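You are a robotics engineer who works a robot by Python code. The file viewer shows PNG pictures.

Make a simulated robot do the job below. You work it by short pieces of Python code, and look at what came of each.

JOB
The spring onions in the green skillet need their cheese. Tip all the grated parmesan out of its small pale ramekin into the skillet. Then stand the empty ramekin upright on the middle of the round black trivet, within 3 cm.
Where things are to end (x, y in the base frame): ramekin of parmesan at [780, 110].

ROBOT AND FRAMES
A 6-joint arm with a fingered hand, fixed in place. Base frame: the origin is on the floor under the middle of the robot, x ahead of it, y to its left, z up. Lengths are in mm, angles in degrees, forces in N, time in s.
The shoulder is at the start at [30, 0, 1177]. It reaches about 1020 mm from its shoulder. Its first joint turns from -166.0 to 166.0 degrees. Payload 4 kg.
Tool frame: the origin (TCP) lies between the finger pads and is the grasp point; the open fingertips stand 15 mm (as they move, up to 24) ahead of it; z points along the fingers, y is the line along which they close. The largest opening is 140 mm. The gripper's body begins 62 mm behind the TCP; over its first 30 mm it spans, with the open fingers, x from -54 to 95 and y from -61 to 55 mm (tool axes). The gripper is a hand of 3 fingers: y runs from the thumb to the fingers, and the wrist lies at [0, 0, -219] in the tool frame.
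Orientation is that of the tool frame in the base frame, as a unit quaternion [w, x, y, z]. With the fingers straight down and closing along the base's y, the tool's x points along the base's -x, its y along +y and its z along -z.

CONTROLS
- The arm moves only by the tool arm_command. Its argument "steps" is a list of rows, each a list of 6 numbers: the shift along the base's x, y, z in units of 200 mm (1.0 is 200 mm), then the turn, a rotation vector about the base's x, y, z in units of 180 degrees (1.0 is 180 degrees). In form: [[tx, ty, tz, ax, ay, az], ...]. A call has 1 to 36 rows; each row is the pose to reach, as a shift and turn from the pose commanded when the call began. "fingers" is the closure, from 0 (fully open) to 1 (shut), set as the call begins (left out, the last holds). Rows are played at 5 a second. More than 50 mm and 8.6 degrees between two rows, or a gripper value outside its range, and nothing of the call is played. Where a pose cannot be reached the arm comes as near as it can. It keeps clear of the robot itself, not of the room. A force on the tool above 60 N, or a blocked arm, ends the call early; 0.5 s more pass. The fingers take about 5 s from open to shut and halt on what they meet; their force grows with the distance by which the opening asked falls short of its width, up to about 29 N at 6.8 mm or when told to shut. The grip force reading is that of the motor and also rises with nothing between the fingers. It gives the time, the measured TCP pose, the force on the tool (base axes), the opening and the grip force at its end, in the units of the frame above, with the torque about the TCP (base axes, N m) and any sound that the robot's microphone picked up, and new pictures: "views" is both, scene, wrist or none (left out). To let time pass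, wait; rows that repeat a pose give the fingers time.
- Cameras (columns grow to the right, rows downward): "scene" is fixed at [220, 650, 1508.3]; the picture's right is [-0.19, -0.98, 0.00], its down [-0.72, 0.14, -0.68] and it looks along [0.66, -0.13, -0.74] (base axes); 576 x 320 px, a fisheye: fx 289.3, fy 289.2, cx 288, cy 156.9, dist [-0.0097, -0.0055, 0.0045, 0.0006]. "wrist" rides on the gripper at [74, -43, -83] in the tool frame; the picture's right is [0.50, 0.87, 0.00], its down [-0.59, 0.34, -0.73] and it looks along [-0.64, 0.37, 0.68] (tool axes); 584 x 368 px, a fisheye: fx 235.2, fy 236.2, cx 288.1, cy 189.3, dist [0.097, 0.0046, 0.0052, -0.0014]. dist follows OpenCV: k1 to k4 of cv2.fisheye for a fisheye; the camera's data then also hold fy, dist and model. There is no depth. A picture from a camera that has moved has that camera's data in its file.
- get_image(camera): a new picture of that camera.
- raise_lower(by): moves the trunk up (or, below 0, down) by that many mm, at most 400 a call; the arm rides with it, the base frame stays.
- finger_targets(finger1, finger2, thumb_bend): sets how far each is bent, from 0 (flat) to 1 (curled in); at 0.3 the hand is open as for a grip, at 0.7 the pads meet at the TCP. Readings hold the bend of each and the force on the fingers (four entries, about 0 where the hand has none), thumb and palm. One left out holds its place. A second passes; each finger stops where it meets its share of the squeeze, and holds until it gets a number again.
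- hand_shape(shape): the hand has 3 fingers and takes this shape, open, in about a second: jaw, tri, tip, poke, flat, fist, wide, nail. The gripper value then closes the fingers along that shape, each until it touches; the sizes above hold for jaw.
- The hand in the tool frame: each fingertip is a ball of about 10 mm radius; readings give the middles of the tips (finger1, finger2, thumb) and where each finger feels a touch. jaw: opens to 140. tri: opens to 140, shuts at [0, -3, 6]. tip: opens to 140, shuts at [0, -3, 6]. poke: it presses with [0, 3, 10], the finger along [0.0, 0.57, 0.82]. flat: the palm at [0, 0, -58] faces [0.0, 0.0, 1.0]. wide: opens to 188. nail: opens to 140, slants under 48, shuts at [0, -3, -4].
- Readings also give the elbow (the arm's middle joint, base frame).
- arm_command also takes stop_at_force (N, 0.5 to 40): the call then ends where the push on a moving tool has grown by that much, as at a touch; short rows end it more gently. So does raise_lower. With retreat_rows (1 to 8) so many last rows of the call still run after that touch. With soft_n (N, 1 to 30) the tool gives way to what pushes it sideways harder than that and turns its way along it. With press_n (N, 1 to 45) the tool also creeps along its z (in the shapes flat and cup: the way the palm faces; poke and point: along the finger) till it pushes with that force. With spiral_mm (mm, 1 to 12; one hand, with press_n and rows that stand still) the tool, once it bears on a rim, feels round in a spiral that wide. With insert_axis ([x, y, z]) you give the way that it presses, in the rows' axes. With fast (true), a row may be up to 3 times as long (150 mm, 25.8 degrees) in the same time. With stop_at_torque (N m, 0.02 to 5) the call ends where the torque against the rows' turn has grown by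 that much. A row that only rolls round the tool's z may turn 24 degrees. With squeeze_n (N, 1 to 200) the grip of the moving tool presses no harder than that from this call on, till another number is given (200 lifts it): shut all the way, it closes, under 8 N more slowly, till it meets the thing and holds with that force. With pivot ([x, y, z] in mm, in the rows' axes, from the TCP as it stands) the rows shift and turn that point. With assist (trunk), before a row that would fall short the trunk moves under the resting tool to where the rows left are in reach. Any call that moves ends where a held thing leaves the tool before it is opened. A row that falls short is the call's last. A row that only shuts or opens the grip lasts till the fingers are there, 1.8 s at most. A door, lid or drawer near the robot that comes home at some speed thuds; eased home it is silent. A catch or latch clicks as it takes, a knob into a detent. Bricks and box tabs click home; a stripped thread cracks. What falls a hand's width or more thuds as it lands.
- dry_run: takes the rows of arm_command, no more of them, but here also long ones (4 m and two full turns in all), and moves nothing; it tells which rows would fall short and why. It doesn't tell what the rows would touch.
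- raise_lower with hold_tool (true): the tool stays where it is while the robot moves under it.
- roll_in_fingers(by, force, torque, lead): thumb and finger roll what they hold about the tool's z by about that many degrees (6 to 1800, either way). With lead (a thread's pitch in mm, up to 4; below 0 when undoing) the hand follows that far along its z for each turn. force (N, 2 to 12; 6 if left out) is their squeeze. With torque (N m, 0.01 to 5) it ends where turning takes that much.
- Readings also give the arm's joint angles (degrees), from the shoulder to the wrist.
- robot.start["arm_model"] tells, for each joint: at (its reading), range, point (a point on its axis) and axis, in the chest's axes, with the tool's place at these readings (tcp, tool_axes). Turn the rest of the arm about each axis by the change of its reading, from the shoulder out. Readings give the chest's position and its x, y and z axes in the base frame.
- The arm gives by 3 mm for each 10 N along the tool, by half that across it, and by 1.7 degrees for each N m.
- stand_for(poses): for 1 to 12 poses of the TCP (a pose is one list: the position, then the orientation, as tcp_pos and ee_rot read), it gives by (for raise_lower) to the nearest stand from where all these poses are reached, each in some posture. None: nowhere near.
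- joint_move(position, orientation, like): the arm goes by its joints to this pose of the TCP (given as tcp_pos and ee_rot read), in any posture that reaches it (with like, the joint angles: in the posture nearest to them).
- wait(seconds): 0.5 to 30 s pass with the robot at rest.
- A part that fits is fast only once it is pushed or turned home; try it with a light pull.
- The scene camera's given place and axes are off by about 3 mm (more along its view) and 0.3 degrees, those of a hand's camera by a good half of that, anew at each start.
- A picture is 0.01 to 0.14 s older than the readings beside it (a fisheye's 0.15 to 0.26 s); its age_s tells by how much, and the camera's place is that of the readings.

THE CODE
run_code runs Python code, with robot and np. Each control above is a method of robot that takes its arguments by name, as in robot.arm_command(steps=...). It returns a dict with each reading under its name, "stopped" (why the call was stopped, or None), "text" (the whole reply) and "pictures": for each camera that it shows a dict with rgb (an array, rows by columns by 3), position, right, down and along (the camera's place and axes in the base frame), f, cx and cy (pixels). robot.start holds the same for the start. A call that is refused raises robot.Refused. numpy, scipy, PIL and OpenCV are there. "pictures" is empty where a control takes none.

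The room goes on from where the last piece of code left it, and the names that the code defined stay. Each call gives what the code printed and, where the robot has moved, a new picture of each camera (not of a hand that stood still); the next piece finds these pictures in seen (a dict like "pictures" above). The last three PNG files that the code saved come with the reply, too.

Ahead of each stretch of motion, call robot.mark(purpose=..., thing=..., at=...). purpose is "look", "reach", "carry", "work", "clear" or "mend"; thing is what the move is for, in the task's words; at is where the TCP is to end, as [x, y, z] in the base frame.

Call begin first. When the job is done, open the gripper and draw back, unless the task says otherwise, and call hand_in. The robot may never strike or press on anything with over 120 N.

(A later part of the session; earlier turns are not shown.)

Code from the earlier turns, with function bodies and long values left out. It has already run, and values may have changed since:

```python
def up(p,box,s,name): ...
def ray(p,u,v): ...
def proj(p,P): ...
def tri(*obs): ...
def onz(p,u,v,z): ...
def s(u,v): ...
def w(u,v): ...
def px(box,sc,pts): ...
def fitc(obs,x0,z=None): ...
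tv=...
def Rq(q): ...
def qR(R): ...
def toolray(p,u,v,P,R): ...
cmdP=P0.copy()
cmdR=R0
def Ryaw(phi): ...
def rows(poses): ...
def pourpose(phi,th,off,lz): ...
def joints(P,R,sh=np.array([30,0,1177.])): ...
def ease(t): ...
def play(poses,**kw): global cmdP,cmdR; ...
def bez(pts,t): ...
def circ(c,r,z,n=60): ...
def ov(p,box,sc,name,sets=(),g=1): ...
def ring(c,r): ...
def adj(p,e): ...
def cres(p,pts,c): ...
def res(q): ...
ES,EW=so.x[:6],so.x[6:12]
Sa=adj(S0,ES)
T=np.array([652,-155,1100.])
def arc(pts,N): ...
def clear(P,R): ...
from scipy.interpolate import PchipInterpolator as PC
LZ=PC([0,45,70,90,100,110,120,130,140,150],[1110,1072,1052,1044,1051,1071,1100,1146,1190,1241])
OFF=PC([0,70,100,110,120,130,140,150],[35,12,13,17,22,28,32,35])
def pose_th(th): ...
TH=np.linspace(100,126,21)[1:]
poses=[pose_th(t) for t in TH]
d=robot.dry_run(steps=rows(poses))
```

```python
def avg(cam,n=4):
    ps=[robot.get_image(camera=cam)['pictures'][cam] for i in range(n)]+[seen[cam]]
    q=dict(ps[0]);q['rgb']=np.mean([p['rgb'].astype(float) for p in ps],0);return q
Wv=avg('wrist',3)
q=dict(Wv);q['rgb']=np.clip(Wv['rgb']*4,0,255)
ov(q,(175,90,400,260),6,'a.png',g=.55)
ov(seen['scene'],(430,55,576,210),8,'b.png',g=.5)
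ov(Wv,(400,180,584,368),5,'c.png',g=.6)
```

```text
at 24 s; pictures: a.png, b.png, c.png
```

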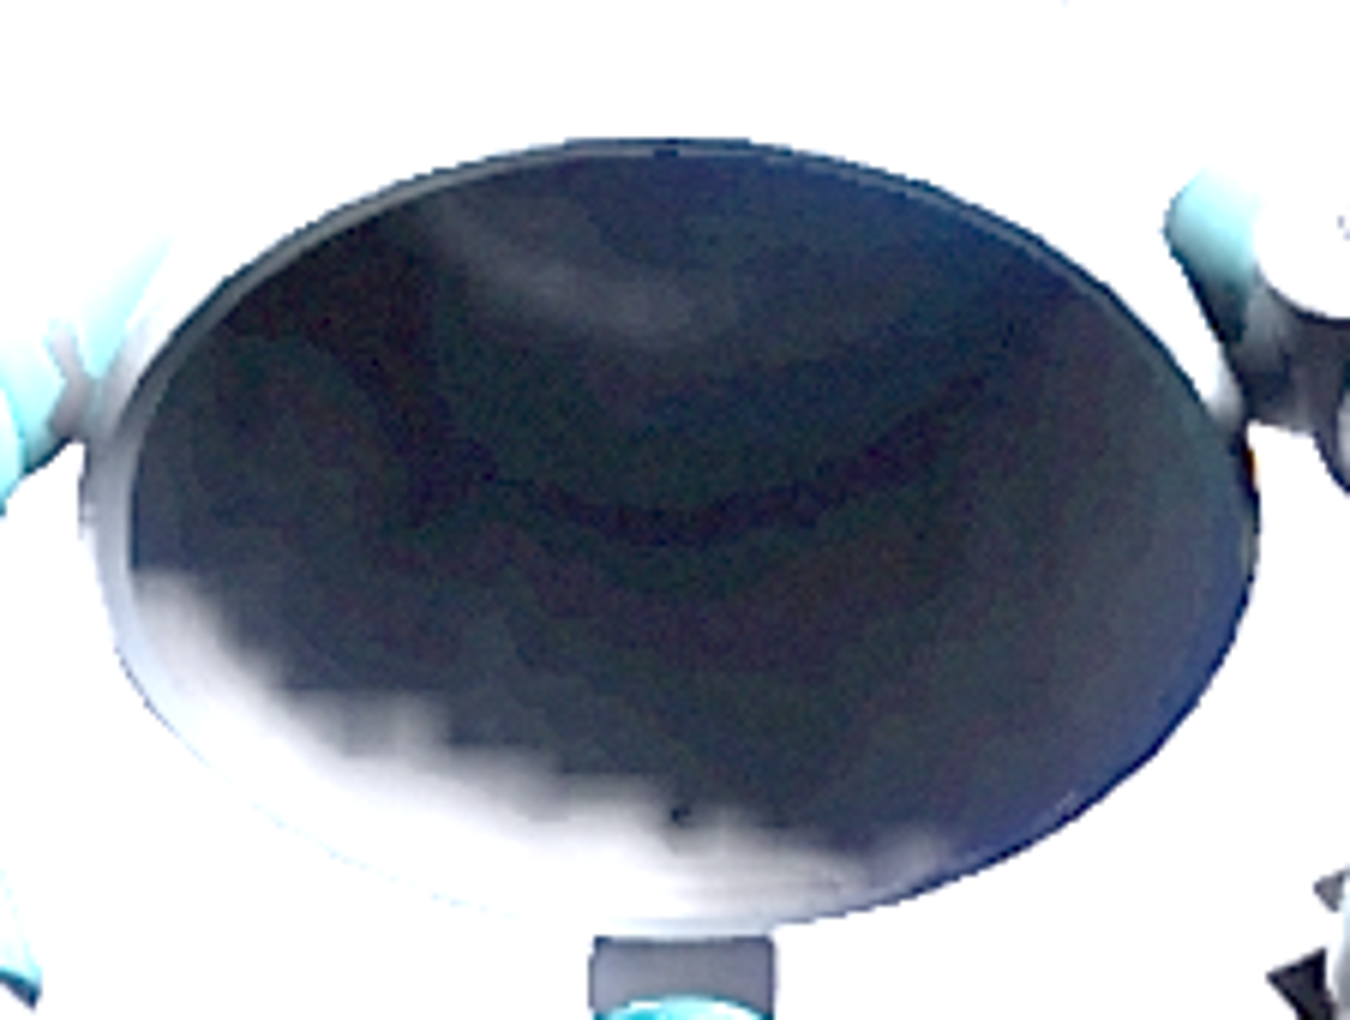

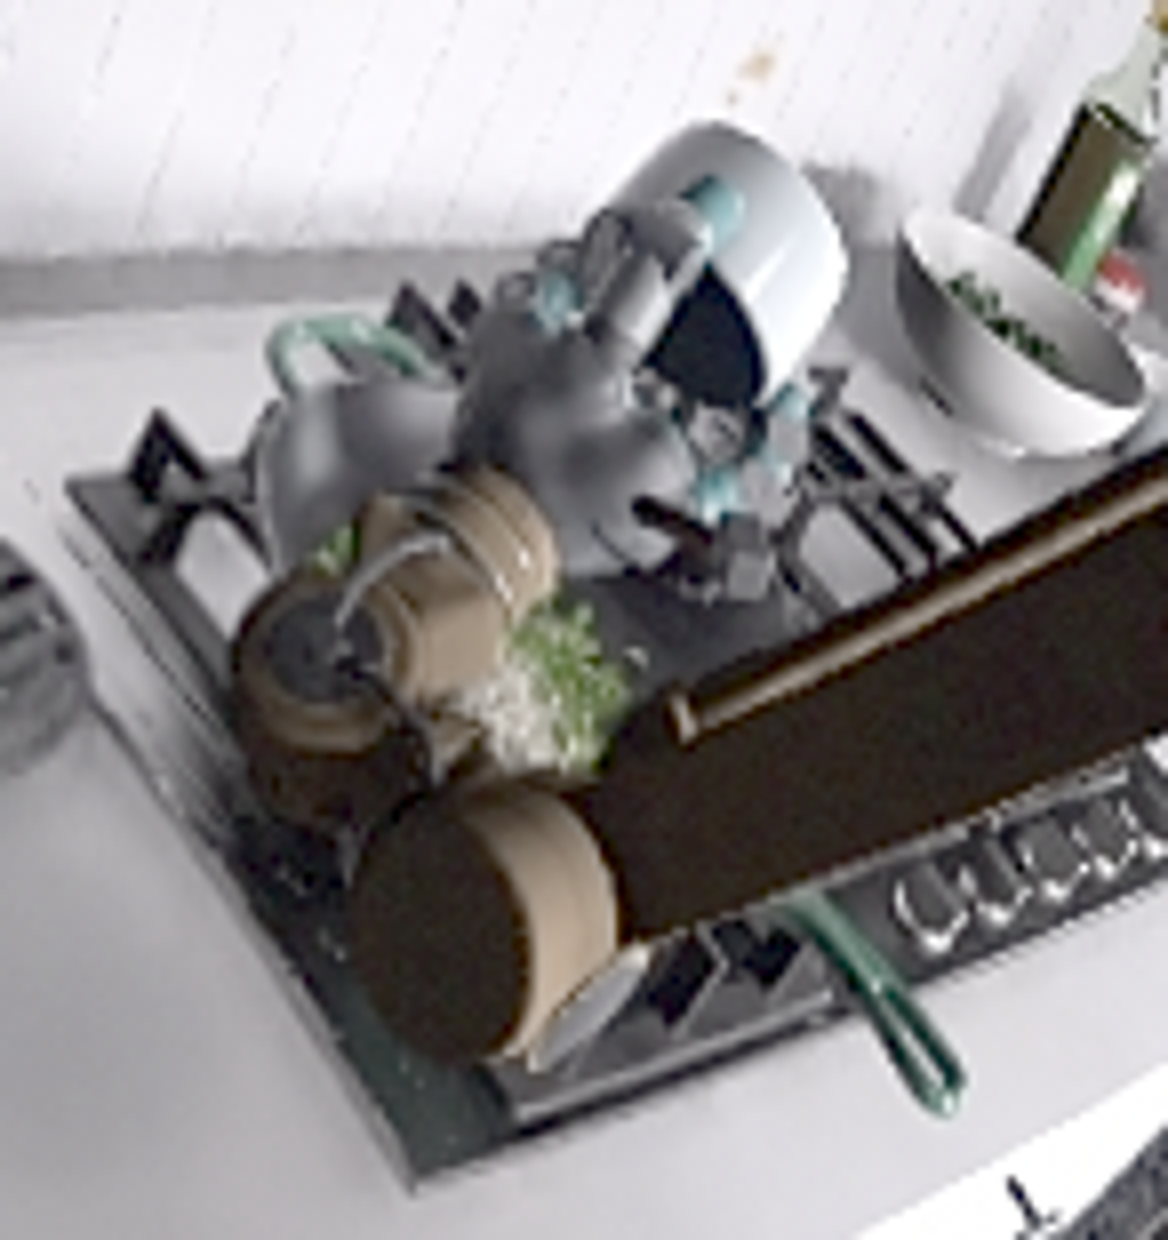

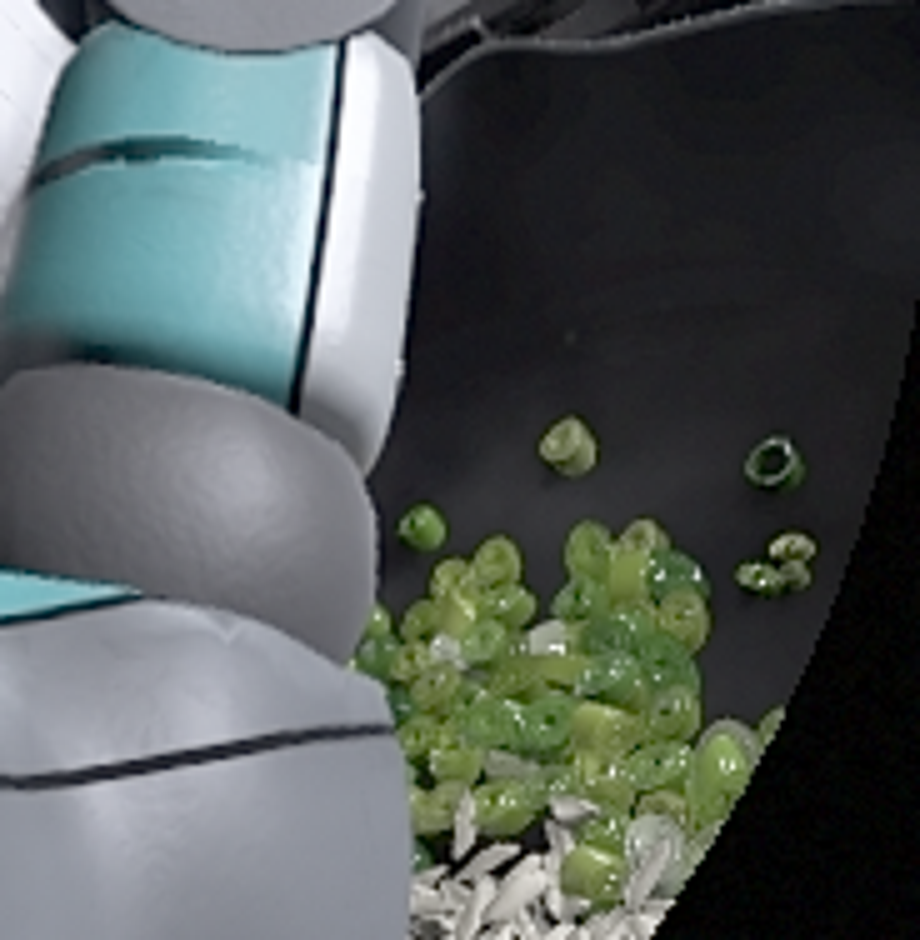

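```python
H=np.array([780,110,1000.])
N=28
path=arc([cmdP,[655,-115,1140],[780,110,1190],[780,110,1110],H],N)
poses=[]
for i,p in enumerate(path,1):
    th=126*(1-ease(min(i/24,1)))
    poses.append((p,pourpose(105,th,0,0)[1]))
print([round(clear(*p)) for p in poses]);print(np.array([P+R.apply([0,0,-219]) for P,R in poses])[::3].round().tolist())
d=robot.dry_run(steps=rows(poses+[([780,110,965],poses[-1][1])]));print(d['text'])
if 'every row' in d['text'] and min(clear(*p) for p in poses)>13:
    robot.mark(purpose='carry',thing='empty ramekin to the round black trivet',at=[780,110,972])
    r=play(poses)
```

```text
[16, 19, 28, 41, 52, 59, 71, 83, 91, 94, 83, 74, 72, 75, 80, 82, 81, 79, 78, 80, 84, 87, 88, 87, 87, 86, 85, 85]
[[600.0, 68.0, 1041.0], [607.0, 96.0, 1062.0], [622.0, 145.0, 1120.0], [648.0, 185.0, 1199.0], [685.0, 199.0, 1274.0], [728.0, 186.0, 1312.0], [761.0, 153.0, 1299.0], [777.0, 118.0, 1261.0], [780.0, 110.0, 1231.0], [780.0, 110.0, 1219.0]]
every row is in reach
fingertips at the last pose, as now bent (base frame): [[730.0, 124.0, 961.0], [818.0, 148.0, 961.0], [794.0, 58.0, 960.0]]
stopped: None
time: 31.2
tcp_pos: [779.7, 109.8, 999.5]
ee_rot: [0.0, -0.13, 0.991, -0.001]
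force: [0.8, -0.5, -3.0]
torque: [0.0, 0.01, -0.05]
finger_gap: 86.2
finger_force: 15.6
shape: jaw
bend: [0.46, 0.46, 0.45]
finger forces: [11.8, 14.7, 0.0, 0.1, 15.0, 0.0]
fingertips: [[44.7, 26.1, 5.8], [-45.3, 27.4, 5.8], [0.5, -54.8, 5.7]]
touch: [[38.0, 23.5, 4.8], [-40.4, 22.8, 5.5], [-1.5, -47.4, 5.5]]
joint angles: [-8.5, 67.3, 0.0, 106.9, -0.2, 89.9, -96.6]
elbow: [361.5, 47.9, 1319.7]
joints allow a turn about the tool's z of: [260.0, -70.0]
trunk travel left (down, up): [-176.0, 414.0]
chest position: [0.1, 0.6, 1177.2]
chest axes: [[1.0, 0.0, -0.0005], [0.0, 1.0, -0.0001], [0.0005, 0.0001, 1.0]]
at 31 s; pictures: scene, wrist
```

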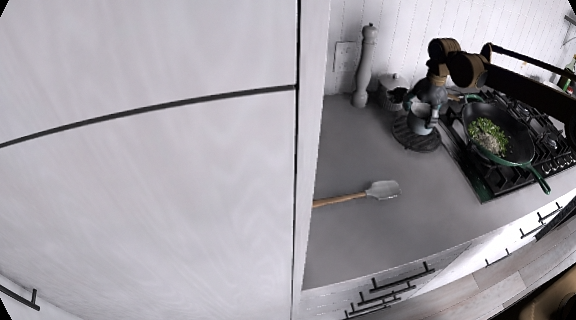

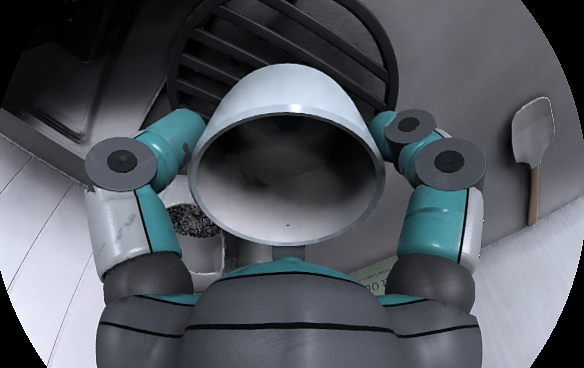

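```python
W5=adj(seen['wrist'],EW);S5=adj(seen['scene'],ES)
t5=[(203,2),(180,30),(169,60),(167,90),(171,108),(366,2),(388,35),(398,70),(397,100)]
c,e=fitc([(Sa,tv),(W5,t5)],[780,110,88,923]);print(c,e)
ov(W5,(120,0,460,300),4,'a.png',[circ(c[:2],c[2],c[3])],g=.5)
ov(S5,(370,60,576,210),7,'b.png',[circ(c[:2],c[2],c[3])],g=.6)
```

```text
[782.1 107.   88.7 920.4] 1.2
at 31 s; pictures: a.png, b.png
```

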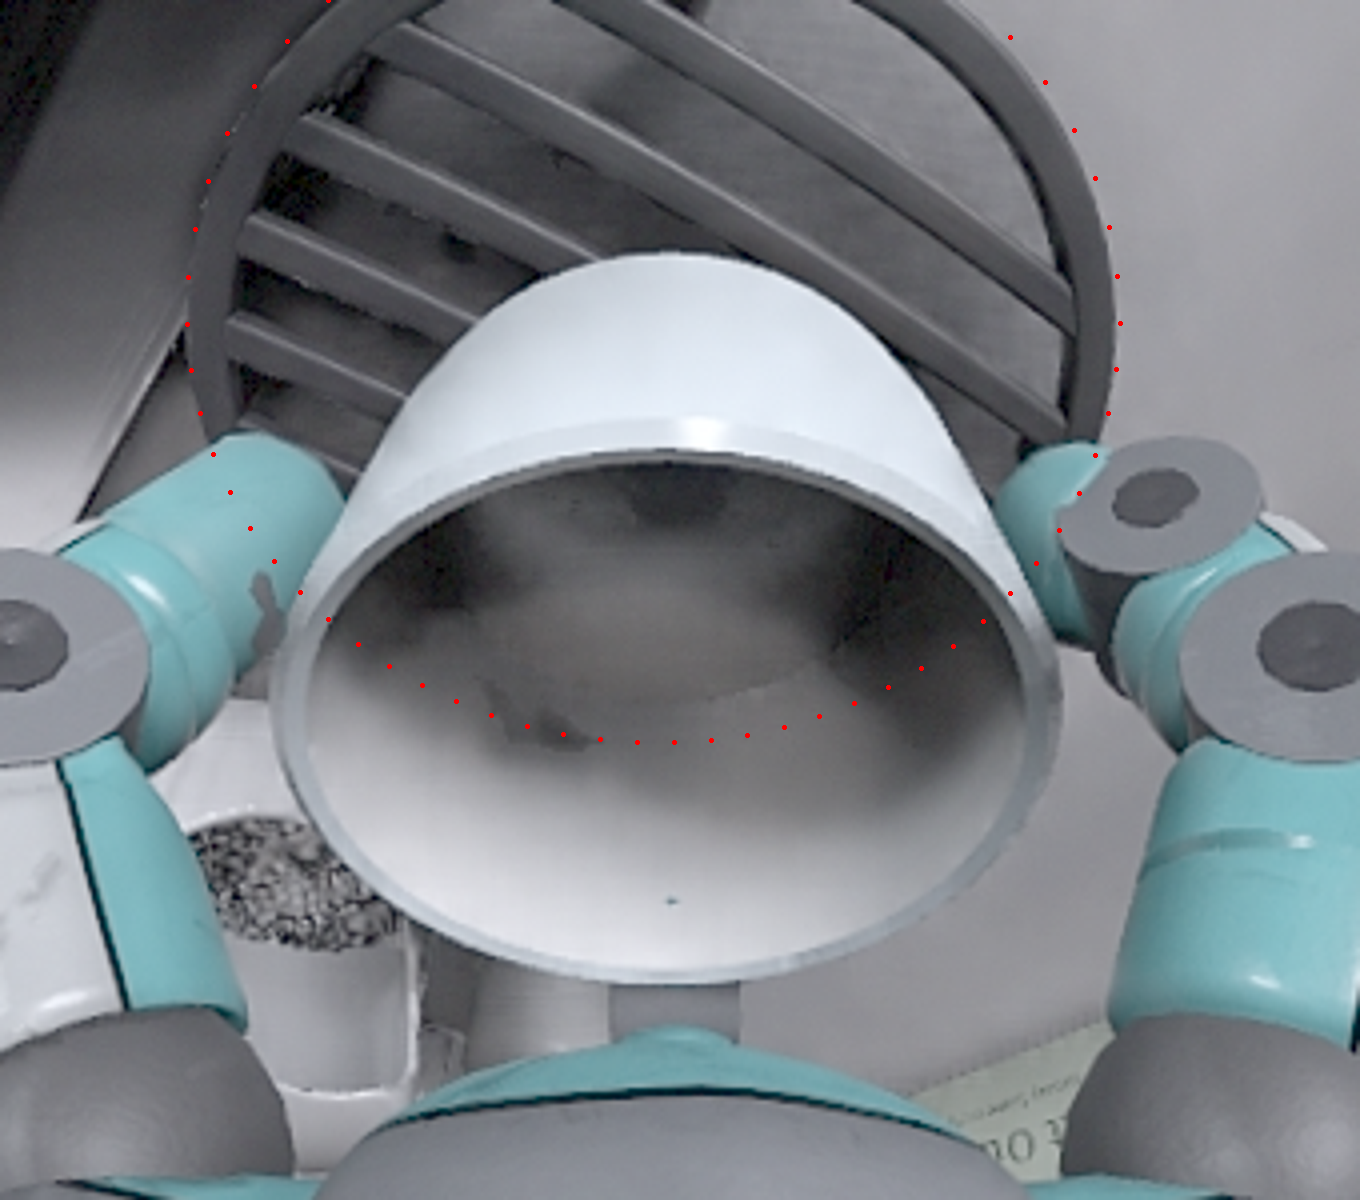

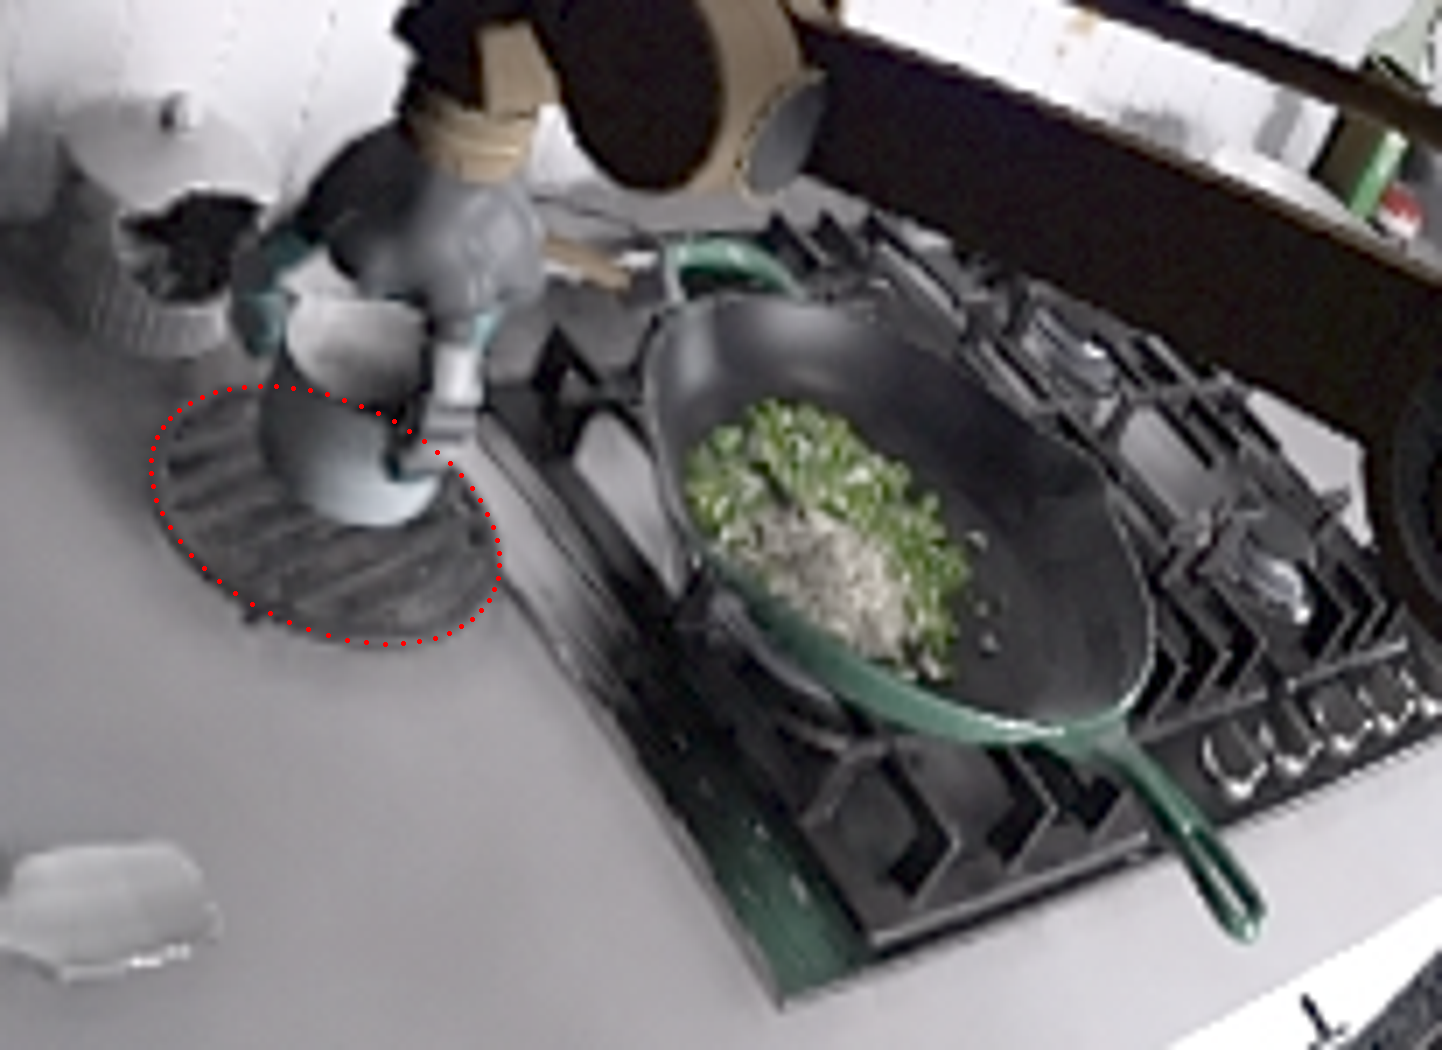

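```python
zs=[997,992,987,983,980]+list(np.arange(978,961,-2.))
robot.mark(purpose='carry',thing='empty ramekin onto the round black trivet',at=[780,110,971])
Rp=cmdR
r=play([([780,110,z],Rp) for z in zs],stop_at_force=3)
```

```text
stopped: stopped in row 11: the force on the tool changed by as much as was asked; the commanded pose now lies on the row's line, as far along as the tool got
time: 34.0
tcp_pos: [779.7, 111.5, 973.6]
ee_rot: [0.0, -0.13, 0.991, -0.001]
force: [0.2, -0.2, -0.8]
torque: [-0.01, 0.02, -0.01]
finger_gap: 86.2
finger_force: 15.9
shape: jaw
bend: [0.46, 0.46, 0.45]
finger forces: [12.1, 14.9, 0.0, 0.0, 15.1, 0.1]
fingertips: [[44.7, 26.1, 5.8], [-45.3, 27.4, 5.8], [0.5, -54.8, 5.7]]
touch: [[38.1, 23.9, 5.4], [-40.1, 22.4, 5.0], [-1.3, -47.5, 5.0]]
joint angles: [-8.4, 69.4, 0.0, 109.4, -0.2, 89.9, -96.6]
elbow: [367.5, 50.2, 1303.4]
joints allow a turn about the tool's z of: [260.0, -70.0]
trunk travel left (down, up): [-176.0, 414.0]
chest position: [-0.0, 0.5, 1177.2]
chest axes: [[1.0, 0.0, -0.0004], [0.0, 1.0, -0.0001], [0.0004, 0.0001, 1.0]]
stopped in row 11: the force on the tool changed by as much as was asked; the commanded pose now lies on the row's line, as far along as the tool got
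at 34 s; pictures: scene, wrist
```

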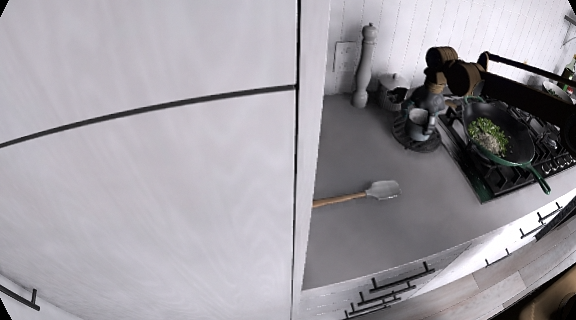

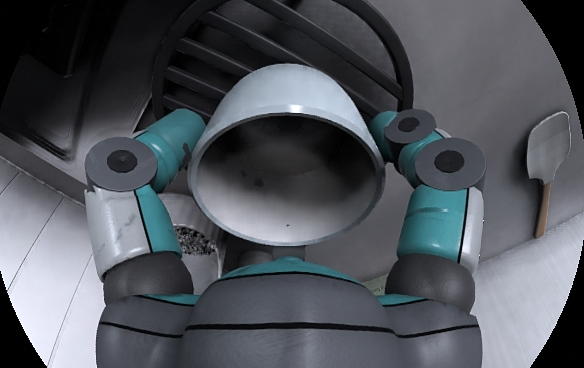

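```python
E=np.array([640,130,1170.])
robot.mark(purpose='clear',thing='empty ramekin',at=E.tolist())
r=play([(cmdP,cmdR)],fingers=0.14)
if r['finger_gap']>108:
    path=arc([cmdP,cmdP+[0,0,100],cmdP+[0,0,170],E],12)
    r=play([(p,cmdR) for p in path],fingers=0.0)
```

```text
stopped: None
time: 35.5
tcp_pos: [779.7, 111.5, 973.9]
ee_rot: [0.001, -0.13, 0.991, -0.001]
force: [0.0, 0.8, 0.7]
mean force: [0.02, 0.12, 0.24]
torque: [-0.01, 0.0, 0.0]
finger_gap: 121.3
finger_force: 0.1
shape: jaw
bend: [0.36, 0.36, 0.35]
finger forces: [0.0, 0.0, 0.0, 0.0, 0.0, 0.1]
fingertips: [[61.3, 35.1, 5.3], [-60.9, 34.2, 5.8], [0.1, -69.8, 5.9]]
joint angles: [-8.4, 69.3, 0.0, 109.5, -0.2, 89.9, -96.6]
elbow: [365.6, 52.3, 1306.9]
joints allow a turn about the tool's z of: [260.0, -70.0]
trunk travel left (down, up): [-176.0, 414.0]
chest position: [-0.1, 0.5, 1177.2]
chest axes: [[1.0, 0.0, -0.0004], [0.0, 1.0, -0.0001], [0.0004, 0.0001, 1.0]]
stopped: None
time: 38.4
tcp_pos: [640.5, 128.9, 1167.3]
ee_rot: [0.001, -0.13, 0.991, -0.001]
force: [0.0, -0.4, 0.2]
torque: [0.01, 0.01, 0.02]
finger_gap: 140.3
finger_force: 0.0
shape: jaw
bend: [0.29, 0.29, 0.3]
finger forces: [0.2, 0.0, 0.1, 0.0, 0.0, 0.1]
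fingertips: [[69.4, 40.2, 6.2], [-70.2, 39.7, 6.4], [-0.9, -79.2, 6.3]]
joint angles: [-11.9, 33.4, 0.0, 106.0, -0.2, 89.9, -93.1]
elbow: [228.1, 40.4, 1478.3]
joints allow a turn about the tool's z of: [260.0, -80.0]
trunk travel left (down, up): [-176.0, 414.0]
chest position: [-0.0, 0.6, 1177.2]
chest axes: [[1.0, 0.0, -0.0004], [0.0, 1.0, -0.0001], [0.0004, 0.0001, 1.0]]
at 38 s; pictures: scene, wrist
```

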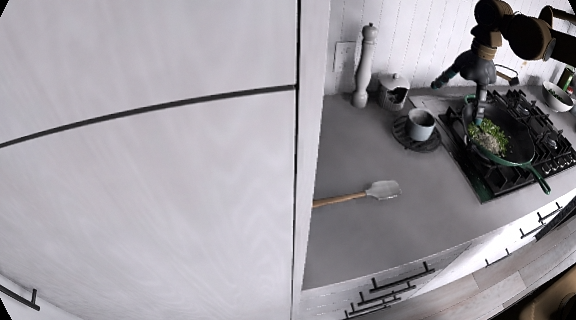

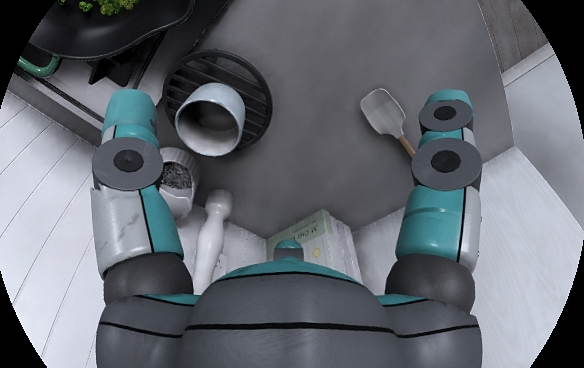

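```python
W6=adj(seen['wrist'],EW);S6=adj(seen['scene'],ES)
sets=[circ((780,110),47,984,24),circ((780,110),88,924,30)]
ov(W6,(0,0,320,200),5,'a.png',sets,g=.55)
ov(S6,(370,60,576,210),7,'b.png',sets,g=.6)
print(fitc([(W6,[(175,122),(183,104),(200,98),(222,103),(238,120),(242,135),(232,151),(212,156),(190,148),(179,136)])],[780,110,47,984],984))
```

```text
(array([779.8, 111.8,  46.8]), np.float64(0.42))
at 38 s; pictures: a.png, b.png
```

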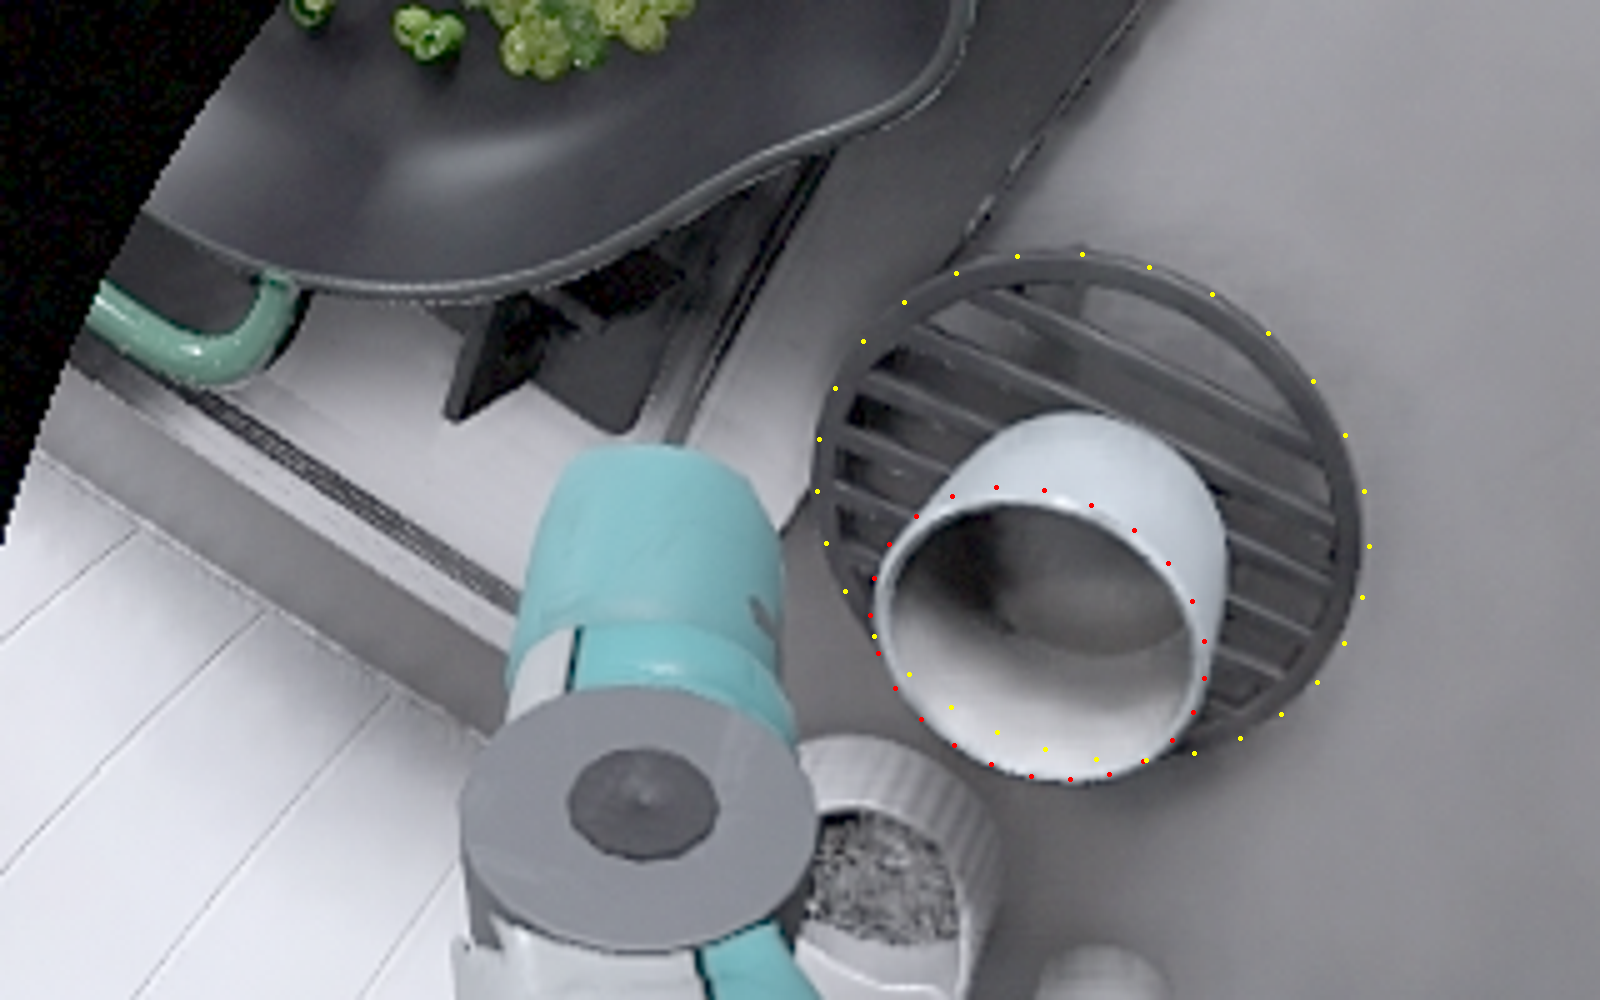

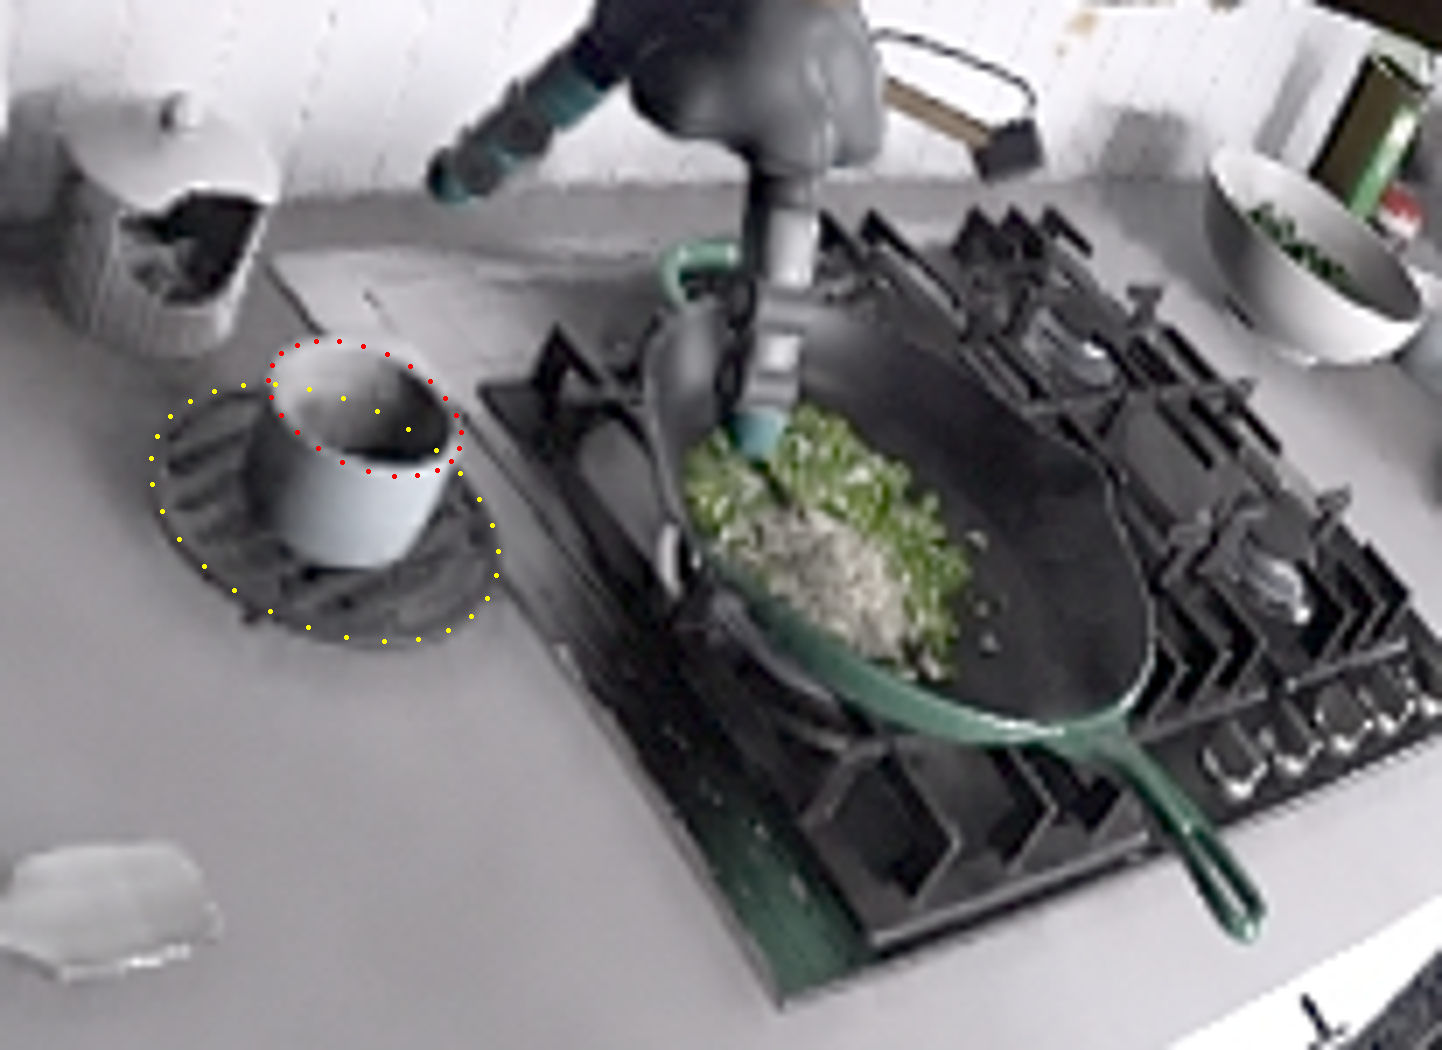

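Request:
hand_in()

```text
Handed in.
```

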